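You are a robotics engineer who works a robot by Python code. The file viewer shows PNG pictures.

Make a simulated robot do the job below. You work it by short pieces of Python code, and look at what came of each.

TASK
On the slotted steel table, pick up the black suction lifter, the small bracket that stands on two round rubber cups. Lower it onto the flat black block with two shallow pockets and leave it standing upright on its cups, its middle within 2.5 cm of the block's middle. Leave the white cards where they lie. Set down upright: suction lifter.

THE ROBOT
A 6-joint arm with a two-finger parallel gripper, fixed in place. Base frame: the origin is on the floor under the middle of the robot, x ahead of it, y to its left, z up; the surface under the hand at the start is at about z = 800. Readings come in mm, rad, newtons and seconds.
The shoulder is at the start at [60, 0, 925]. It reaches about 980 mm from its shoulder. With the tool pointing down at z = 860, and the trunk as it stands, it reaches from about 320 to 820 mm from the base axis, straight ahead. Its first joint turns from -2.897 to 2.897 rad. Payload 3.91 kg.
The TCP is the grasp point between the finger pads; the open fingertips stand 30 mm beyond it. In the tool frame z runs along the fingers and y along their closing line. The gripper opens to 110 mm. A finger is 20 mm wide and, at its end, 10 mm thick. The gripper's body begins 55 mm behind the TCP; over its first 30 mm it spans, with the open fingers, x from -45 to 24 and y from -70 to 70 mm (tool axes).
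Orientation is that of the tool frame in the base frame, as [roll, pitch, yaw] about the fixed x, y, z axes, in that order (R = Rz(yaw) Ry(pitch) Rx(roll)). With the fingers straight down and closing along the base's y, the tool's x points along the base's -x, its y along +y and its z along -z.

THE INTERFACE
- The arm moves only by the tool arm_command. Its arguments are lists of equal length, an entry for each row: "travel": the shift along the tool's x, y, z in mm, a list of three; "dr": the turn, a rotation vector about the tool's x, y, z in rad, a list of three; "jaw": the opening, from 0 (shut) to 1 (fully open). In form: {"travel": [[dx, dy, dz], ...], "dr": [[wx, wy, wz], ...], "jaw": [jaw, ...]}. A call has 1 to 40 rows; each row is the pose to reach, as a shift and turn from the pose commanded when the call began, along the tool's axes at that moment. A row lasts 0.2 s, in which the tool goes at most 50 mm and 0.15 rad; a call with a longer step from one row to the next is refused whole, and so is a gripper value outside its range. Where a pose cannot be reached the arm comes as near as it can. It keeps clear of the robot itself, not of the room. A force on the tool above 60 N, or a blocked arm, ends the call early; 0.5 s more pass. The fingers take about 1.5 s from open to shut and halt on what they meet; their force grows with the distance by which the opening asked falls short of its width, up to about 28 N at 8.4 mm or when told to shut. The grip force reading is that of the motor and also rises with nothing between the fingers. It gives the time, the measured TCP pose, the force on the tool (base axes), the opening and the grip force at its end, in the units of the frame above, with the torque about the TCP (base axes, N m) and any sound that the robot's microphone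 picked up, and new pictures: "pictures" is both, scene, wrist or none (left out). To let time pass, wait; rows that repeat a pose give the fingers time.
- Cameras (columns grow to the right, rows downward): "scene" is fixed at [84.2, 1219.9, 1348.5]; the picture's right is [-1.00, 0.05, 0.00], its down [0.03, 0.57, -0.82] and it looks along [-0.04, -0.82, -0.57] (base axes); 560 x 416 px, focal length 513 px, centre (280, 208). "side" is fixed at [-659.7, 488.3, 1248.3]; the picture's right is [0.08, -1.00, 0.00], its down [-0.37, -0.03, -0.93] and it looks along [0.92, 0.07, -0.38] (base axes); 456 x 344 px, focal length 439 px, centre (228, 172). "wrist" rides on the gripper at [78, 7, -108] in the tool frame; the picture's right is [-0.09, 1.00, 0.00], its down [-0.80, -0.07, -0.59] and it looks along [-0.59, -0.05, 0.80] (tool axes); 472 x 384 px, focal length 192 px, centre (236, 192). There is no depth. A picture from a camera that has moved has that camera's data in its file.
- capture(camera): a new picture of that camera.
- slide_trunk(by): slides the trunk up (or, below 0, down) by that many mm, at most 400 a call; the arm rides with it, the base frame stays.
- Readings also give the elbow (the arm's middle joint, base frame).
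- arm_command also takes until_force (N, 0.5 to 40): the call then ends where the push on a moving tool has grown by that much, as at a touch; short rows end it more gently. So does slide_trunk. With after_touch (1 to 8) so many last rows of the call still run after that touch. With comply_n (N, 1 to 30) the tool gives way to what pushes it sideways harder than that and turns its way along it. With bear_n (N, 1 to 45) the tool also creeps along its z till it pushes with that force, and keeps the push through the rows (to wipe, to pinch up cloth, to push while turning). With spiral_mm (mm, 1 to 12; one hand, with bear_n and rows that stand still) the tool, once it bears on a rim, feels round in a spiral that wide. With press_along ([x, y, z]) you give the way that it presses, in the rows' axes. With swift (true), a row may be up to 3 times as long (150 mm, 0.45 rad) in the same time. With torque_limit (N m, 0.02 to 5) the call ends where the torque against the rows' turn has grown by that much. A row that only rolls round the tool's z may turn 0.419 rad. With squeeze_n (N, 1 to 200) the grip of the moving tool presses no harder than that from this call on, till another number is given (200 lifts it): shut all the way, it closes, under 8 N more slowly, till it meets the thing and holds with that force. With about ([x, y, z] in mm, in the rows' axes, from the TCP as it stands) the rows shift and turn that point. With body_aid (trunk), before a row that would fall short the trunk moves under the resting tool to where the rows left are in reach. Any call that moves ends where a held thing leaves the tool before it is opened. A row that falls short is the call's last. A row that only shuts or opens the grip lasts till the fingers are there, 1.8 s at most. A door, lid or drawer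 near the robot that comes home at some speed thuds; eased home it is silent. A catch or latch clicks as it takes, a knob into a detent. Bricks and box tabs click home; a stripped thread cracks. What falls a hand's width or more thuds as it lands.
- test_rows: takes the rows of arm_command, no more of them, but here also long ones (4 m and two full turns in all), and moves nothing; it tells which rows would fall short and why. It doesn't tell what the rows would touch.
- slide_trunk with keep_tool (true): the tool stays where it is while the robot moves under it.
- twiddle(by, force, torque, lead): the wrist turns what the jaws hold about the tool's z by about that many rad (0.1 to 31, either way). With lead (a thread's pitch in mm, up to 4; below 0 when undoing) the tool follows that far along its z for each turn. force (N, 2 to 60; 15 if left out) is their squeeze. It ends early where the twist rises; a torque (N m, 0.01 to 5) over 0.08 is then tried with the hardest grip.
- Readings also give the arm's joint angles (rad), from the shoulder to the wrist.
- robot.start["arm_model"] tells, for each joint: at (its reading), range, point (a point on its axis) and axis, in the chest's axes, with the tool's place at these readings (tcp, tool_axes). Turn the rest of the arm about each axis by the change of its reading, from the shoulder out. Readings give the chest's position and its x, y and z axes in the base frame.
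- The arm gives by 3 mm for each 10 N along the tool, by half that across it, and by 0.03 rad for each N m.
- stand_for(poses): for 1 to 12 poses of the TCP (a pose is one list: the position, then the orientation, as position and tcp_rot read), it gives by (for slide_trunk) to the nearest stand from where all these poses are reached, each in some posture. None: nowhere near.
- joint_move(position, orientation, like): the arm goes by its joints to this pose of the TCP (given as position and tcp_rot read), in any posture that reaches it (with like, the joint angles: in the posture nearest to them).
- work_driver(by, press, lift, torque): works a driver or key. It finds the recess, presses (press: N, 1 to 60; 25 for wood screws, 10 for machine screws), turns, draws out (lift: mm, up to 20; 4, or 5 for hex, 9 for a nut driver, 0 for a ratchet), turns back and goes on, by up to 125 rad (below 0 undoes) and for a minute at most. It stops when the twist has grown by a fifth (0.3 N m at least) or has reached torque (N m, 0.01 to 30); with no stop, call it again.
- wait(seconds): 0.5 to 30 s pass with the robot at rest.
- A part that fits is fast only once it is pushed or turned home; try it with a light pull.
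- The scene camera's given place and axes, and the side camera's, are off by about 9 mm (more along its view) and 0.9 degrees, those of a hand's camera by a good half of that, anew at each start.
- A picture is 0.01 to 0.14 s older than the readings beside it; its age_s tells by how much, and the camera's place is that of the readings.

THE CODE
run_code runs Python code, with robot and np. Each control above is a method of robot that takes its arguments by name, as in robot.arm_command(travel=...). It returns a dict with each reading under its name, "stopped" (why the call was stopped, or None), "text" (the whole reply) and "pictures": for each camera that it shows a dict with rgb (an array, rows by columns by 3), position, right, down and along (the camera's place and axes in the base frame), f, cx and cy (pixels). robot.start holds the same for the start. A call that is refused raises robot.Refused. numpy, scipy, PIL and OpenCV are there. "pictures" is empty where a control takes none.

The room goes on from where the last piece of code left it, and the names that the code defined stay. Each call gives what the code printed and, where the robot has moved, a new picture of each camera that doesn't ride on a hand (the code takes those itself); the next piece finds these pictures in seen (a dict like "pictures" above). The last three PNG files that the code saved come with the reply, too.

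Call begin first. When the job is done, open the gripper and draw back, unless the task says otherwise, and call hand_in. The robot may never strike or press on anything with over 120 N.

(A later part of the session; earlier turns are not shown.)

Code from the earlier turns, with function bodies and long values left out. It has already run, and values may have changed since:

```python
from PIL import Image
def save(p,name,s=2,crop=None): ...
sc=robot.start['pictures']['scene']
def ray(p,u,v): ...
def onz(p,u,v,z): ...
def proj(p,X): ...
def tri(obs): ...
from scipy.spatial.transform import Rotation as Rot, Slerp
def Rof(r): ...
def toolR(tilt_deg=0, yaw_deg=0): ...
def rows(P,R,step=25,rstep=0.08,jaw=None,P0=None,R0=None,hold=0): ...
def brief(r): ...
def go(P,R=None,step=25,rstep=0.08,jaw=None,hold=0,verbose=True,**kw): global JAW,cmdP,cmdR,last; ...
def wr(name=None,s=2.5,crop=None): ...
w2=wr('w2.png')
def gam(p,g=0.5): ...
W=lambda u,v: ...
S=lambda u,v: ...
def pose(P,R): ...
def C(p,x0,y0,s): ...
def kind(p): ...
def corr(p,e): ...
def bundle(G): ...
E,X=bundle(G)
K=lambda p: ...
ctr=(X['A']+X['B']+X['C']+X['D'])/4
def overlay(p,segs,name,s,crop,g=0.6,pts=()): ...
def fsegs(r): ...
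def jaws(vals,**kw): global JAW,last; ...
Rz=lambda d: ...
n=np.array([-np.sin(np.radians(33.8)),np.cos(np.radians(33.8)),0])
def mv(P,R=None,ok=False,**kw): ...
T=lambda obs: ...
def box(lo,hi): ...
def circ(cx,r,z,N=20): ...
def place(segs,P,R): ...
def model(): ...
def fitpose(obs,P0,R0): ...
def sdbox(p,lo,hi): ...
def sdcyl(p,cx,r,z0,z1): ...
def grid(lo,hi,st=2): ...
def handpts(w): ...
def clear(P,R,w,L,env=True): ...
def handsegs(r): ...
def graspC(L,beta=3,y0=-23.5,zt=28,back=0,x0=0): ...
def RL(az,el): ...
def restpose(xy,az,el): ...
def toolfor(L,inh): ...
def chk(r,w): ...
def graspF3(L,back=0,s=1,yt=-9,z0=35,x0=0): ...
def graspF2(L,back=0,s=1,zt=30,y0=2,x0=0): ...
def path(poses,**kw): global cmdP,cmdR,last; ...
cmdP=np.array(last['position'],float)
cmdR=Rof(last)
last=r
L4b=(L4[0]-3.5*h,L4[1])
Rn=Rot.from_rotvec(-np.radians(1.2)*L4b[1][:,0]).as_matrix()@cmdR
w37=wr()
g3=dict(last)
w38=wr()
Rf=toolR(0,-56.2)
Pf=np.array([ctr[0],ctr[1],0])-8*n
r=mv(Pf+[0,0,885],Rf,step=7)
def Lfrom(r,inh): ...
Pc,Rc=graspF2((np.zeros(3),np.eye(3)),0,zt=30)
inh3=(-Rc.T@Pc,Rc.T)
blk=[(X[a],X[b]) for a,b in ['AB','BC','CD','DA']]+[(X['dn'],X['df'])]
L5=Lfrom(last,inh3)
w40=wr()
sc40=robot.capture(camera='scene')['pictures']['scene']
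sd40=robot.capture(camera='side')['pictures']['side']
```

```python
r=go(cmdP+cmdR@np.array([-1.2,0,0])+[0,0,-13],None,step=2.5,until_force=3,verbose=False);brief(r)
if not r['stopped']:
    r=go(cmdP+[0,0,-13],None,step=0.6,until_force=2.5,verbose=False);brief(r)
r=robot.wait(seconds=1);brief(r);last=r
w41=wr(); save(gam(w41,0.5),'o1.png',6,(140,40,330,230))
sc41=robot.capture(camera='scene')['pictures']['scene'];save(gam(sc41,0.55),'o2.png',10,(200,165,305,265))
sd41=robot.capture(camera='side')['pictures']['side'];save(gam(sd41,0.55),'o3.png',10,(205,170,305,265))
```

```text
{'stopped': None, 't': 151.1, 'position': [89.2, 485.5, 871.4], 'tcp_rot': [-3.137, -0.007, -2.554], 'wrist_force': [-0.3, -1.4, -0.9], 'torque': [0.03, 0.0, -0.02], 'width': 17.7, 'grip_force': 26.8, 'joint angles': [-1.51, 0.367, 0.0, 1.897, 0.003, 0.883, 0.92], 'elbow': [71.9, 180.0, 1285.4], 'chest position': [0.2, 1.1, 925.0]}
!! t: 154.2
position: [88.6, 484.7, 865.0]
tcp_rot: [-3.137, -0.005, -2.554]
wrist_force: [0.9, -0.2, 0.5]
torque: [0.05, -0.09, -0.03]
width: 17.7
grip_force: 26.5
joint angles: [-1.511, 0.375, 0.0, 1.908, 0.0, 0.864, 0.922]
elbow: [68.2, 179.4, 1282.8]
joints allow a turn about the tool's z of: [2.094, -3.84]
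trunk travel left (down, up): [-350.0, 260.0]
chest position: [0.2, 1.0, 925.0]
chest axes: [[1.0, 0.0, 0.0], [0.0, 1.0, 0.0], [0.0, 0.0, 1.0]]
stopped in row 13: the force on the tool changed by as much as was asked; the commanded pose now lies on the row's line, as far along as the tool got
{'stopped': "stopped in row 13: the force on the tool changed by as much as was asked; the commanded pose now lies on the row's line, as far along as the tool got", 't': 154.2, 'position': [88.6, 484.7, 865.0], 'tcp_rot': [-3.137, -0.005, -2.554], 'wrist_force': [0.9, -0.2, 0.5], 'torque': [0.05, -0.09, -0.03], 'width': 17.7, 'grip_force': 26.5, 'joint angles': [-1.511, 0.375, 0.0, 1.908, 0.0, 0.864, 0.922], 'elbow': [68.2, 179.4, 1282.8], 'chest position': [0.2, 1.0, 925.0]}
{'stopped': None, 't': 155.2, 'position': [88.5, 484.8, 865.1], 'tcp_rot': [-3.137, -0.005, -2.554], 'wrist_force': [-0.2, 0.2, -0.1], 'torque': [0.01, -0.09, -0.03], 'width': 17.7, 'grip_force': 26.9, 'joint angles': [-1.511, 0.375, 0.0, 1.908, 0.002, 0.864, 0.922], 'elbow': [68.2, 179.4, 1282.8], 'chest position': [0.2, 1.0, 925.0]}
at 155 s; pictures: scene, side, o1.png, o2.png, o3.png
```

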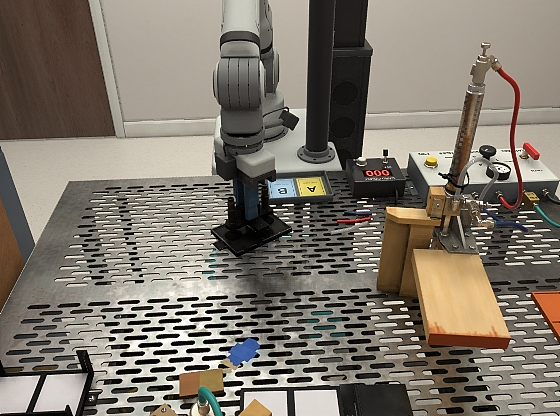

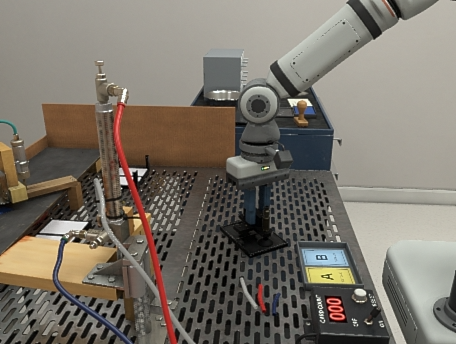

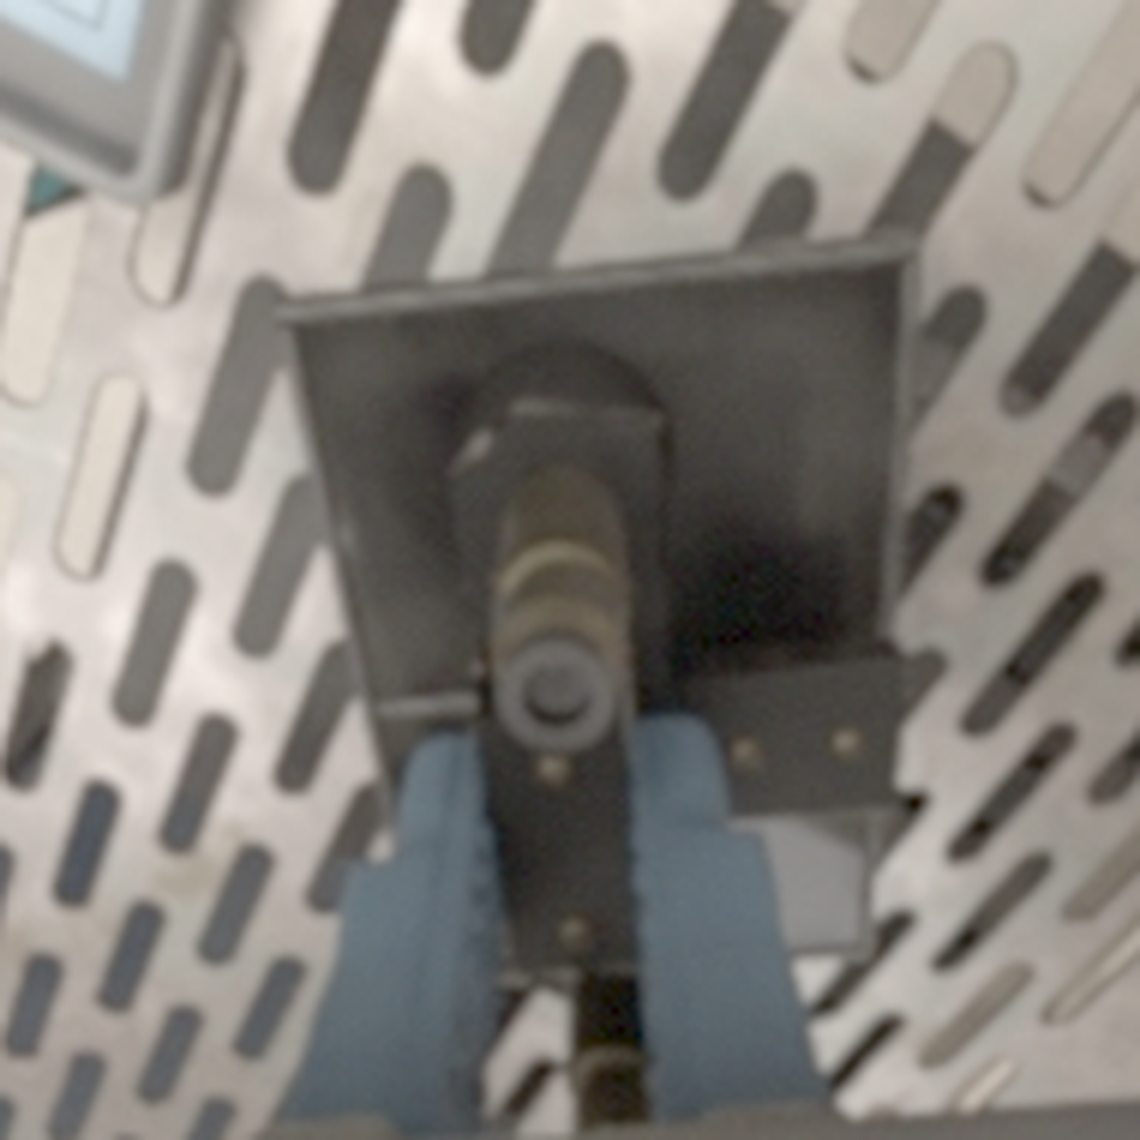

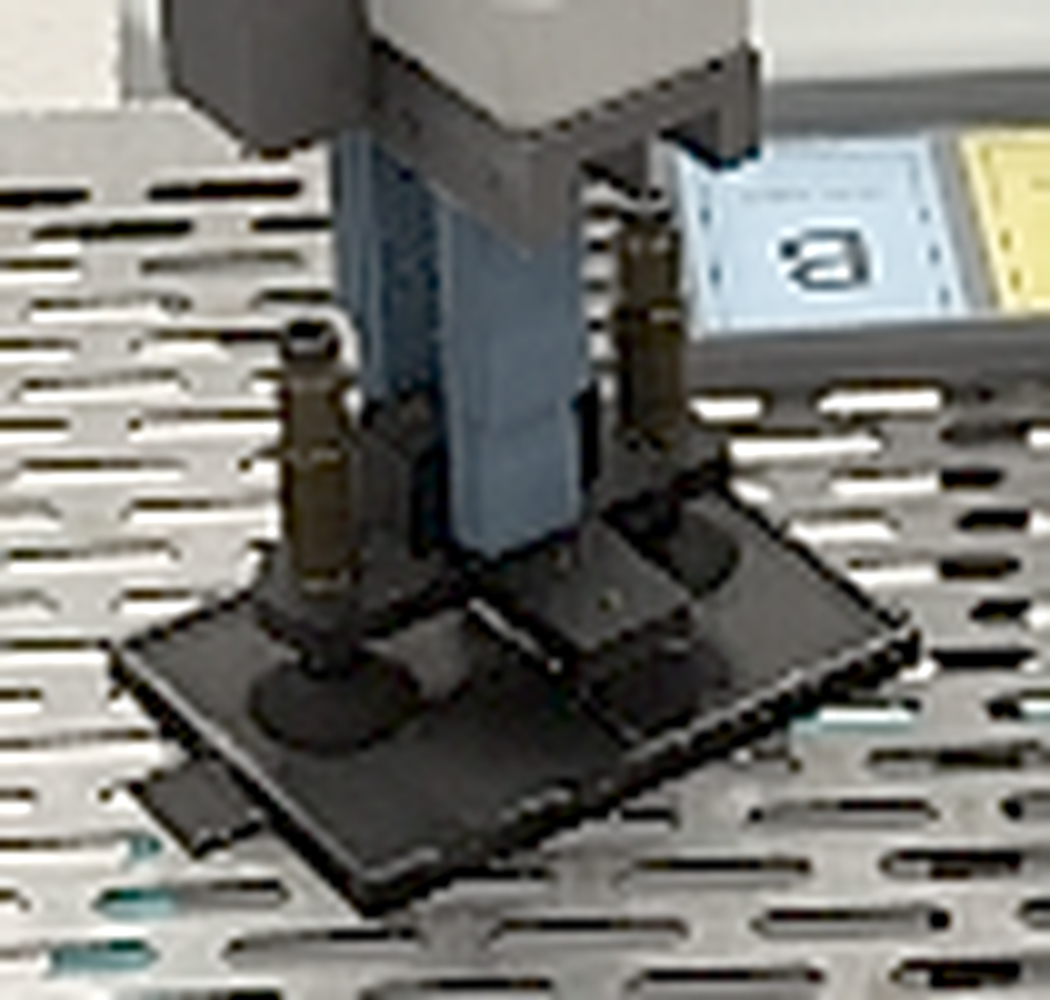

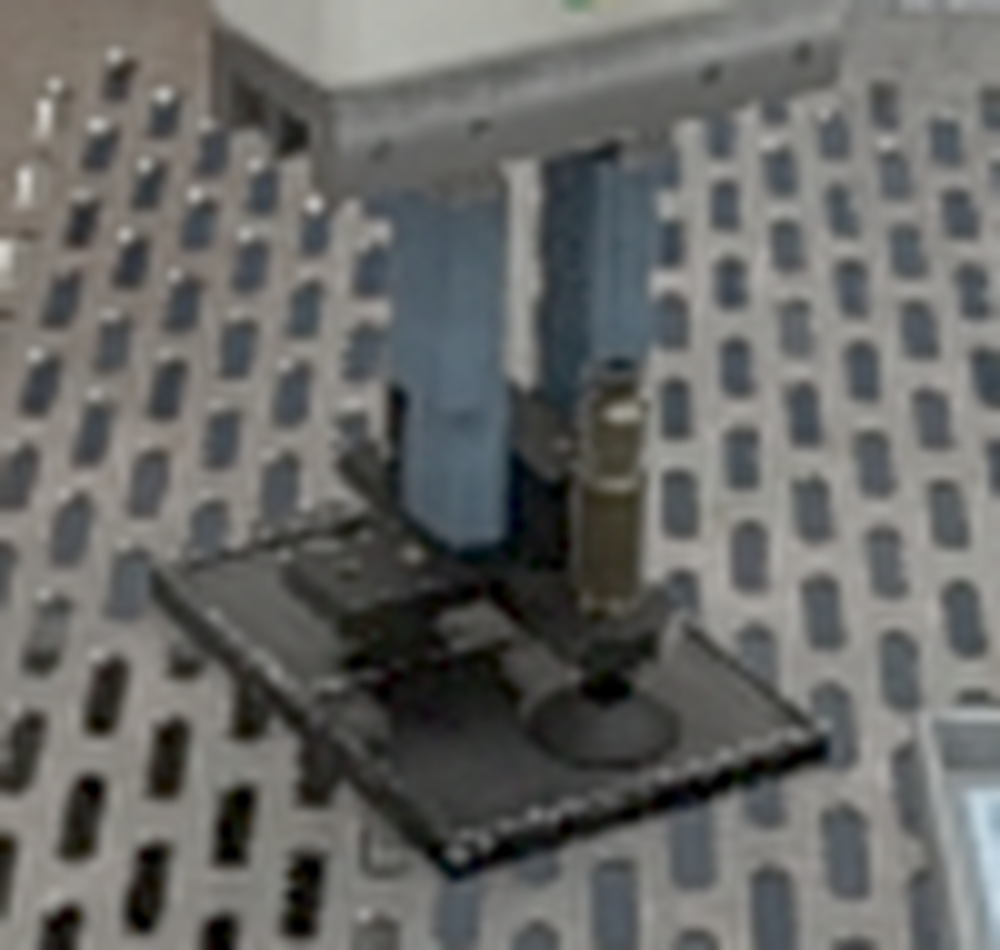

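```python
jaws([0.1,0.14,0.18,0.22,0.28,0.35,0.42,0.42])
w42=wr(); save(gam(w42,0.5),'o1.png',5,(140,40,330,230))
r=go(cmdP+[0,0,60],None,step=5,until_force=3,verbose=False);brief(r)
if not r['stopped']:
    r=go(cmdP+[0,0,60],None,step=15,jaw=1.0,hold=3,verbose=False);brief(r)
w43=wr(); save(gam(w43,0.5),'o2.png',7,(160,30,320,190))
sc43=robot.capture(camera='scene')['pictures']['scene'];save(gam(sc43,0.55),'o3.png',10,(200,165,305,265))
```

```text
{'stopped': None, 't': 157.5, 'position': [88.3, 485.1, 865.1], 'tcp_rot': [-3.139, -0.002, -2.553], 'wrist_force': [0.3, -0.3, -0.8], 'torque': [0.02, -0.01, 0.0], 'width': 46.5, 'grip_force': 0.1, 'joint angles': [-1.511, 0.375, 0.0, 1.906, -0.002, 0.864, 0.925], 'elbow': [68.2, 179.4, 1282.8], 'chest position': [0.2, 1.0, 925.0]}
{'stopped': None, 't': 160.3, 'position': [88.4, 484.8, 925.1], 'tcp_rot': [-3.139, -0.002, -2.553], 'wrist_force': [0.2, 0.3, 0.3], 'torque': [-0.01, 0.02, -0.01], 'width': 46.5, 'grip_force': 0.0, 'joint angles': [-1.513, 0.297, 0.0, 1.838, 0.0, 1.012, 0.925], 'elbow': [67.1, 153.0, 1294.4], 'chest position': [0.2, 0.9, 925.0]}
{'stopped': None, 't': 161.8, 'position': [89.6, 485.3, 984.5], 'tcp_rot': [-3.141, 0.0, -2.553], 'wrist_force': [0.1, 0.4, 1.0], 'torque': [0.0, 0.01, -0.01], 'width': 110.1, 'grip_force': 0.1, 'joint angles': [-1.513, 0.243, 0.0, 1.744, 0.0, 1.157, 0.925], 'elbow': [70.0, 131.2, 1305.0], 'chest position': [0.2, 1.0, 925.0]}
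at 162 s; pictures: scene, side, o1.png, o2.png, o3.png
```

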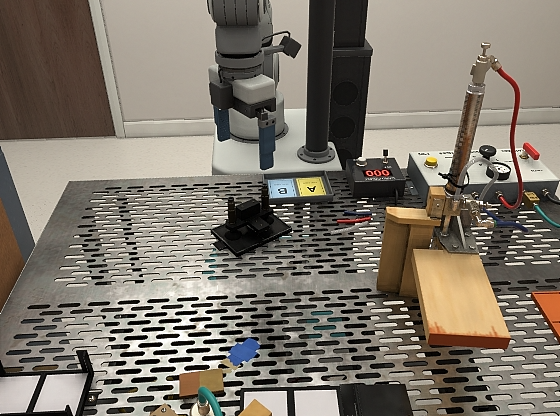

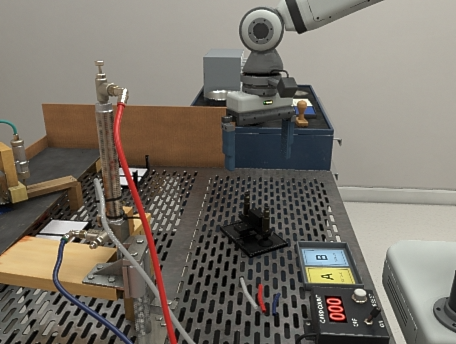

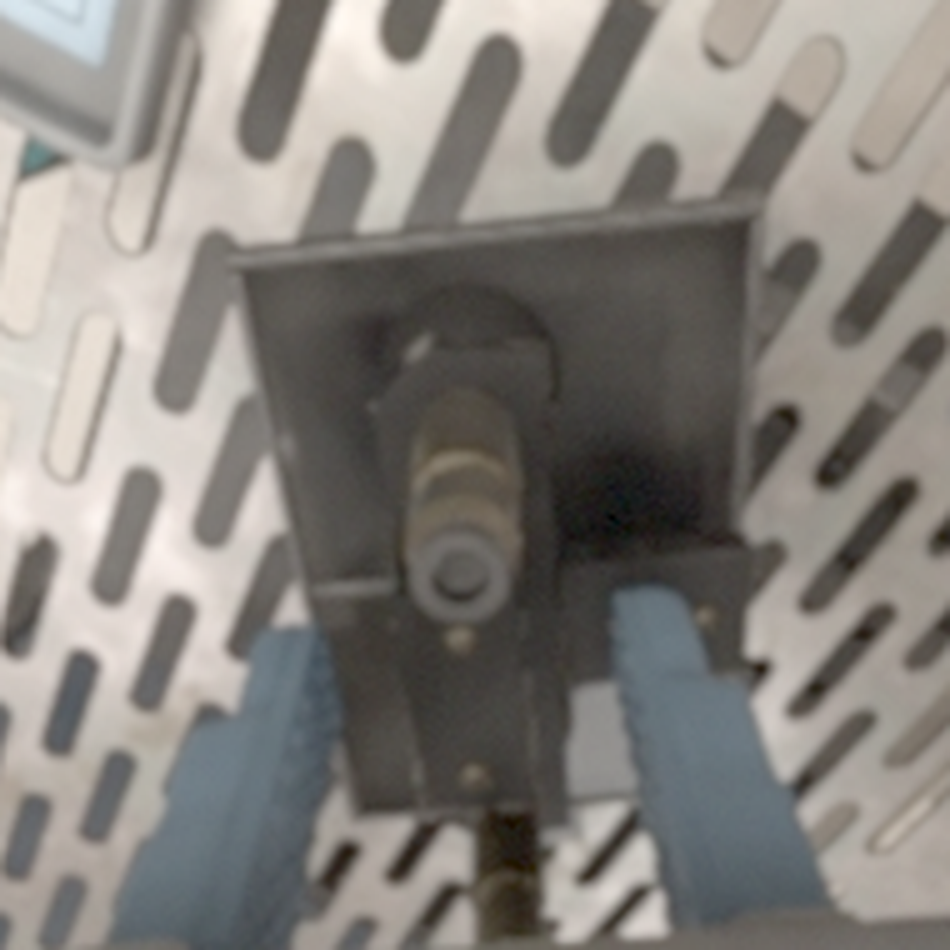

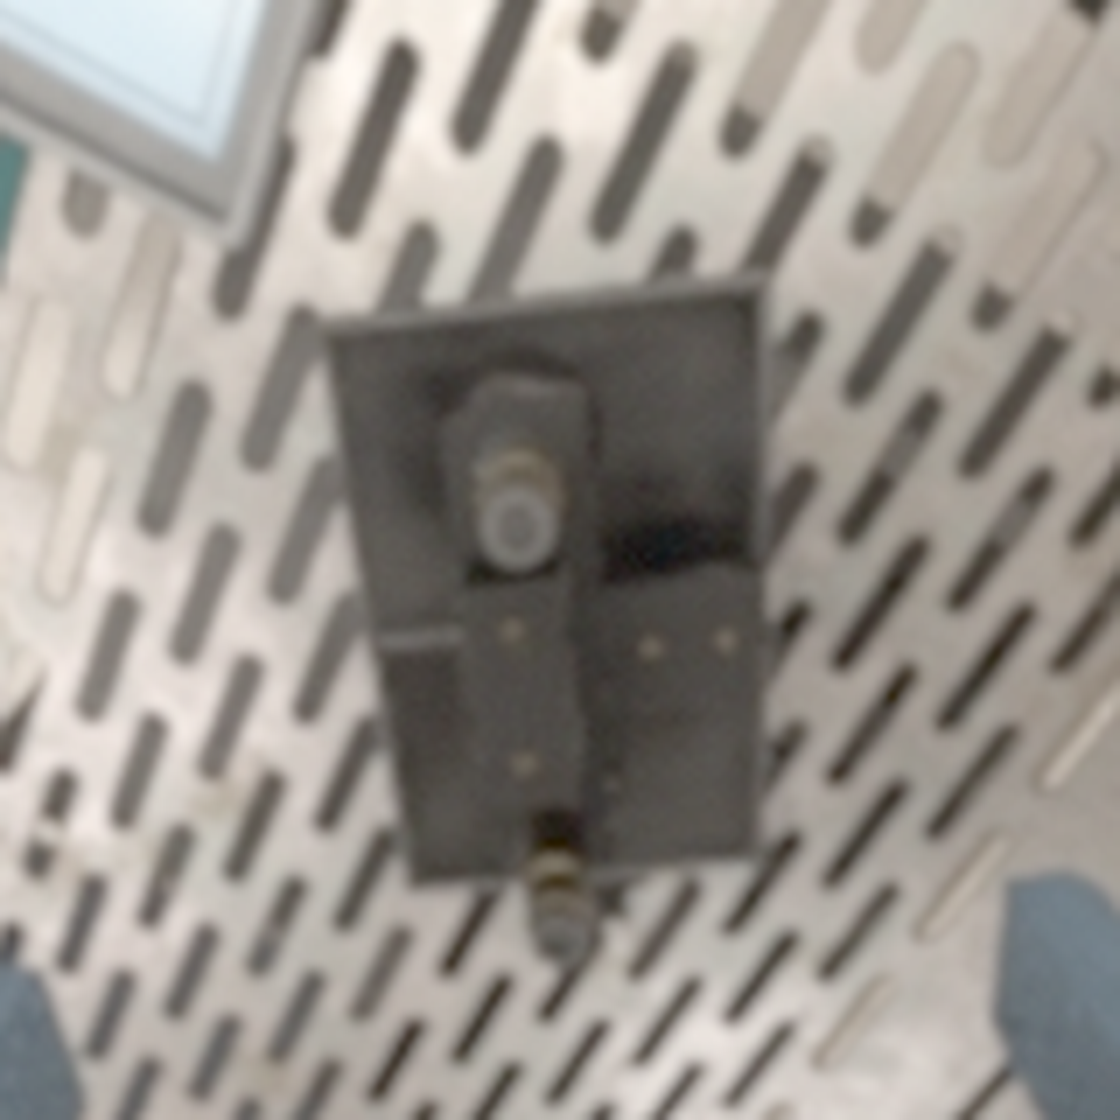

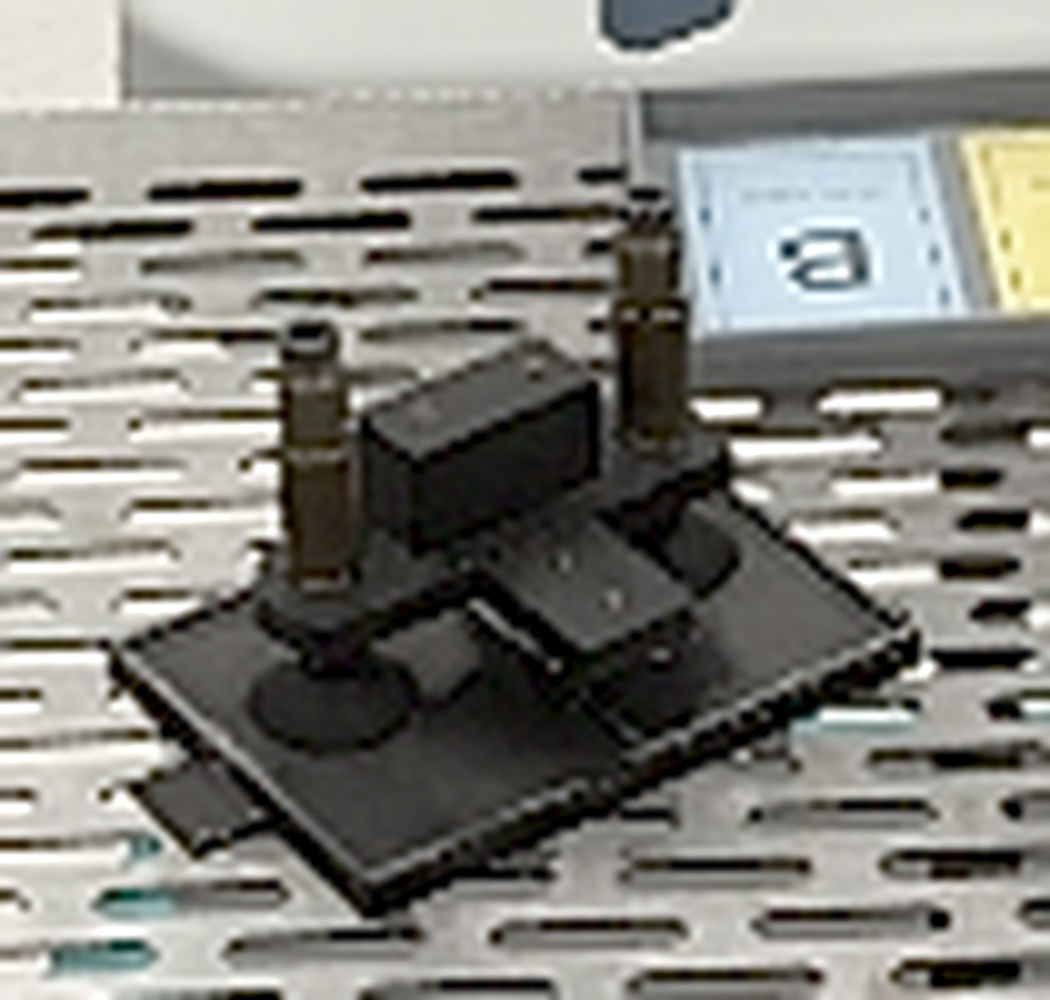

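```python
c43=C(w43,160,30,7);s43=C(sc43,200,165,10)
ob=[([34.5,0,76],c43(517,527)),([-34.5,0,76],c43(565,935)),([12,2.5,50],c43(513,629)),([-12,2.5,50],c43(523,763)),([0,-36,27.5],c43(725,640)),([0,-22.5,27.5],c43(651,648)),
([34.5,0,76],s43(648,200)),([-34.5,0,76],s43(308,335)),([12,2.5,50],s43(535,370)),([-12,2.5,50],s43(425,410)),([0,-36,27.5],s43(612,600)),([0,-22.5,27.5],s43(565,557)),([-34.5,0,0],s43(335,703))]
Lf=fitpose(ob,np.array([85,487,807.]),L5[1])
print('origin',Lf[0],'tilt deg',np.degrees(np.arccos(Lf[1][2,2])))
print('cup midpoint to block middle',np.linalg.norm((Lf[0]-ctr)[:2]),' outline middle',np.linalg.norm((Lf[0]+Lf[1]@[0,-15,38]-ctr)[:2]))
mv([70,560,1040],toolR(10,-10),step=20)
mv([53.8,741,1009.8],toolR(30),step=20)
w44=wr()
big=lambda a,s:np.array(Image.fromarray(a).resize((a.shape[1]*s,a.shape[0]*s),Image.LANCZOS))
Image.fromarray(np.vstack([big(gam(q,0.7)[10:200,0:360],3) for q in (w2,w44)])).save('o1.png')
mv([0,460,1100],toolR(0,0),step=25)
r=robot.wait(seconds=3);brief(r)
scE=robot.capture(camera='scene')['pictures']['scene'];sdE=robot.capture(camera='side')['pictures']['side']
Image.fromarray(np.vstack([big(q['rgb'][130:],2) for q in (sc,scE)])).save('o2.png')
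save(gam(sdE,0.55),'o3.png',10,(205,170,305,265))
```

```text
res [-0.3 -0.2 -1.2  1.3 -0.1  0.6  0.5  0.7 -0.7  0.3 -0.3  0.2  0.8  0.1
  0.9  0.4  0.8 -0.5  0.2  0.3  0.8  0.3  0.8  0.7  0.3 -0.1]
origin [ 86.05 485.64 807.93] tilt deg 1.525429433489483
cup midpoint to block middle 6.726979302977375  outline middle 9.336516440163388
{'stopped': None, 't': 164.4, 'position': [69.3, 559.4, 1040.5], 'tcp_rot': [-3.14, 0.169, -1.743], 'wrist_force': [0.9, 0.5, 0.9], 'torque': [-0.01, -0.02, 0.01], 'width': 110.1, 'grip_force': 0.1, 'joint angles': [-1.564, 0.307, 0.0, 1.503, -0.031, 1.166, 0.175], 'elbow': [60.4, 158.3, 1295.8], 'chest position': [0.1, 1.0, 925.0]}
{'stopped': None, 't': 166.9, 'position': [53.2, 739.3, 1012.7], 'tcp_rot': [3.141, 0.527, -1.578], 'wrist_force': [0.4, 0.2, 0.5], 'torque': [-0.02, -0.01, 0.0], 'width': 110.1, 'grip_force': 0.1, 'joint angles': [-1.581, 0.634, 0.0, 1.136, -0.009, 0.845, 0.021], 'elbow': [58.1, 268.1, 1225.8], 'chest position': [0.1, 0.8, 925.1]}
{'stopped': None, 't': 169.7, 'position': [1.0, 460.3, 1098.7], 'tcp_rot': [3.141, 0.004, -1.565], 'wrist_force': [-0.3, -0.4, -0.2], 'torque': [-0.02, 0.01, -0.03], 'width': 110.1, 'grip_force': 0.1, 'joint angles': [-1.696, 0.138, 0.0, 1.567, 0.002, 1.433, 0.12], 'elbow': [47.4, 90.6, 1315.6], 'chest position': [0.2, 1.1, 925.0]}
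{'stopped': None, 't': 172.7, 'position': [0.9, 460.5, 1098.6], 'tcp_rot': [3.141, 0.002, -1.565], 'wrist_force': [0.1, 0.3, 0.1], 'torque': [0.03, 0.0, -0.02], 'width': 110.1, 'grip_force': 0.0, 'joint angles': [-1.696, 0.14, 0.0, 1.566, 0.002, 1.435, 0.12], 'elbow': [48.4, 92.2, 1317.1], 'chest position': [0.1, 1.0, 925.0]}
at 173 s; pictures: scene, side, o1.png, o2.png, o3.png
```

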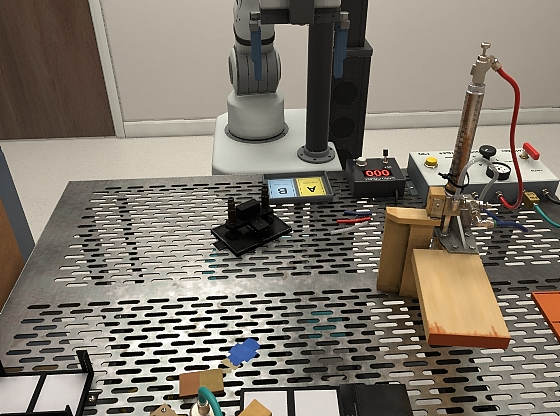

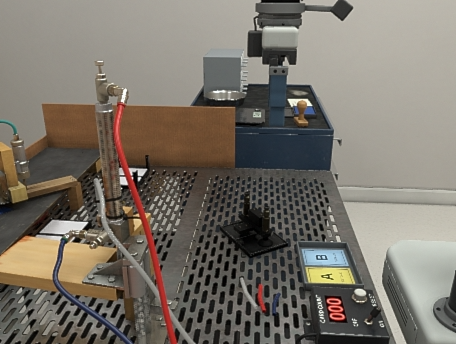

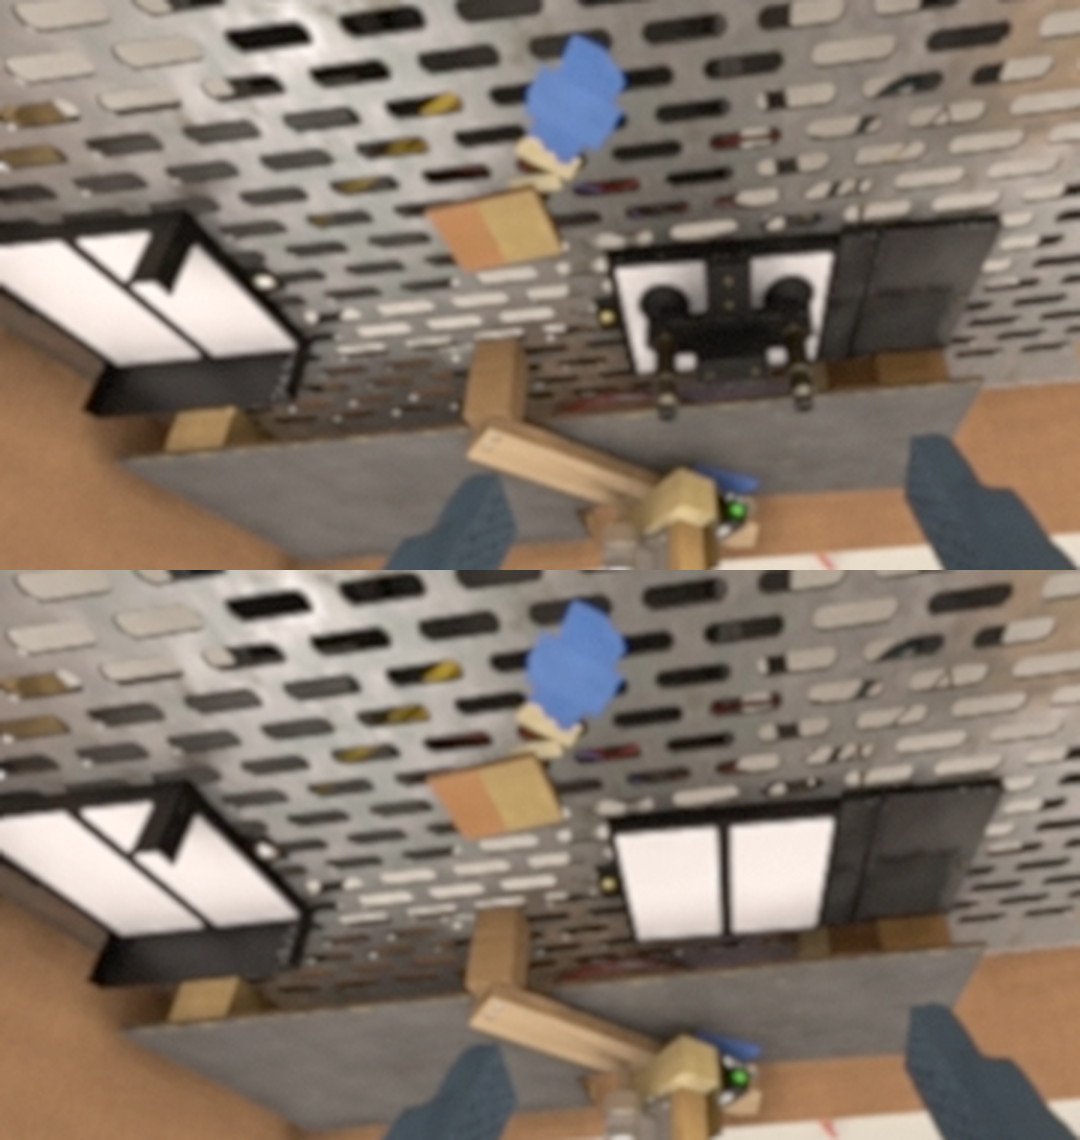

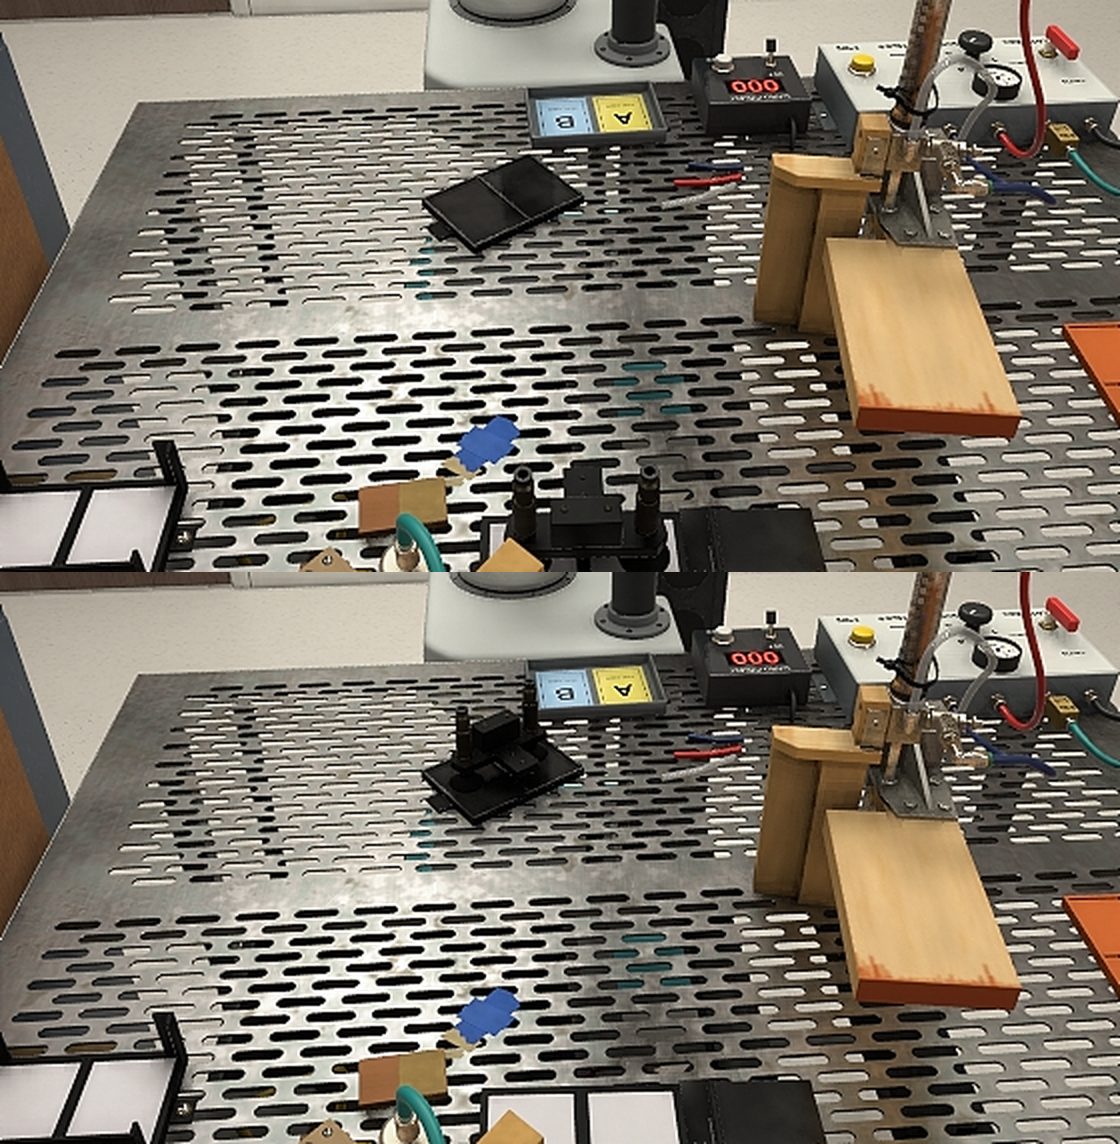

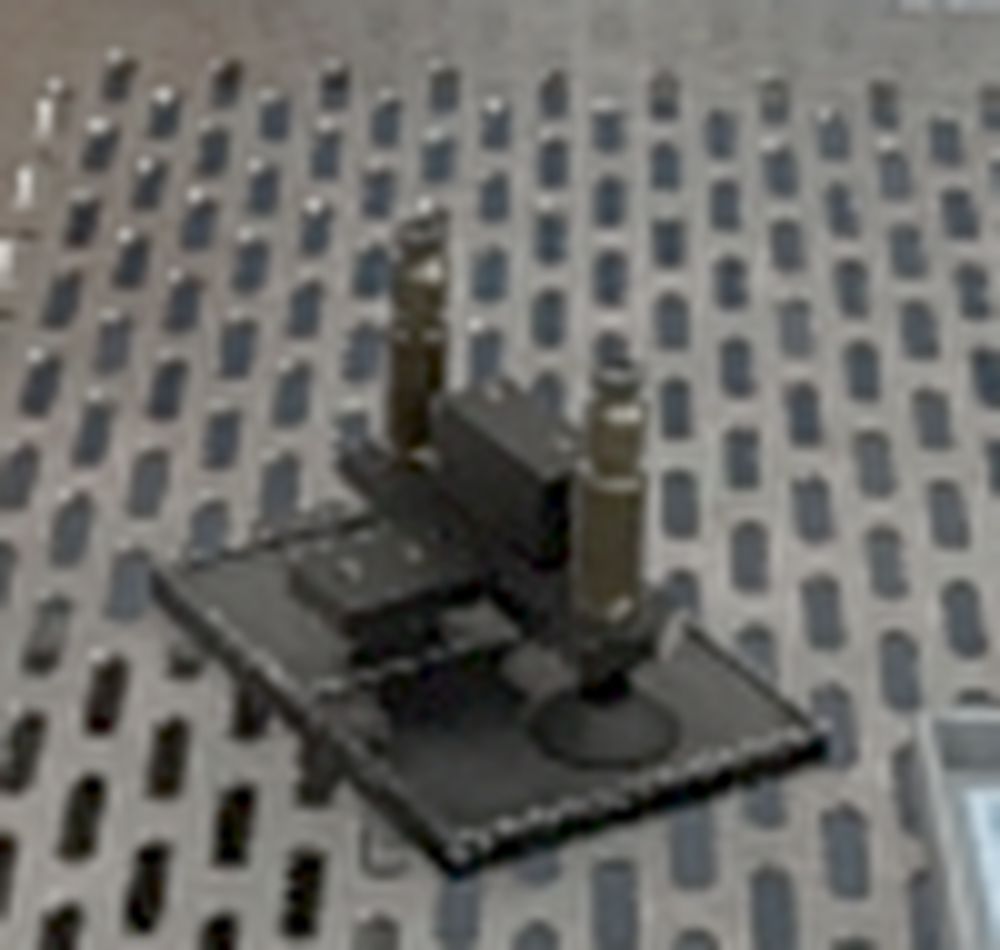

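Request:
hand_in()

```text
Handed in.
```

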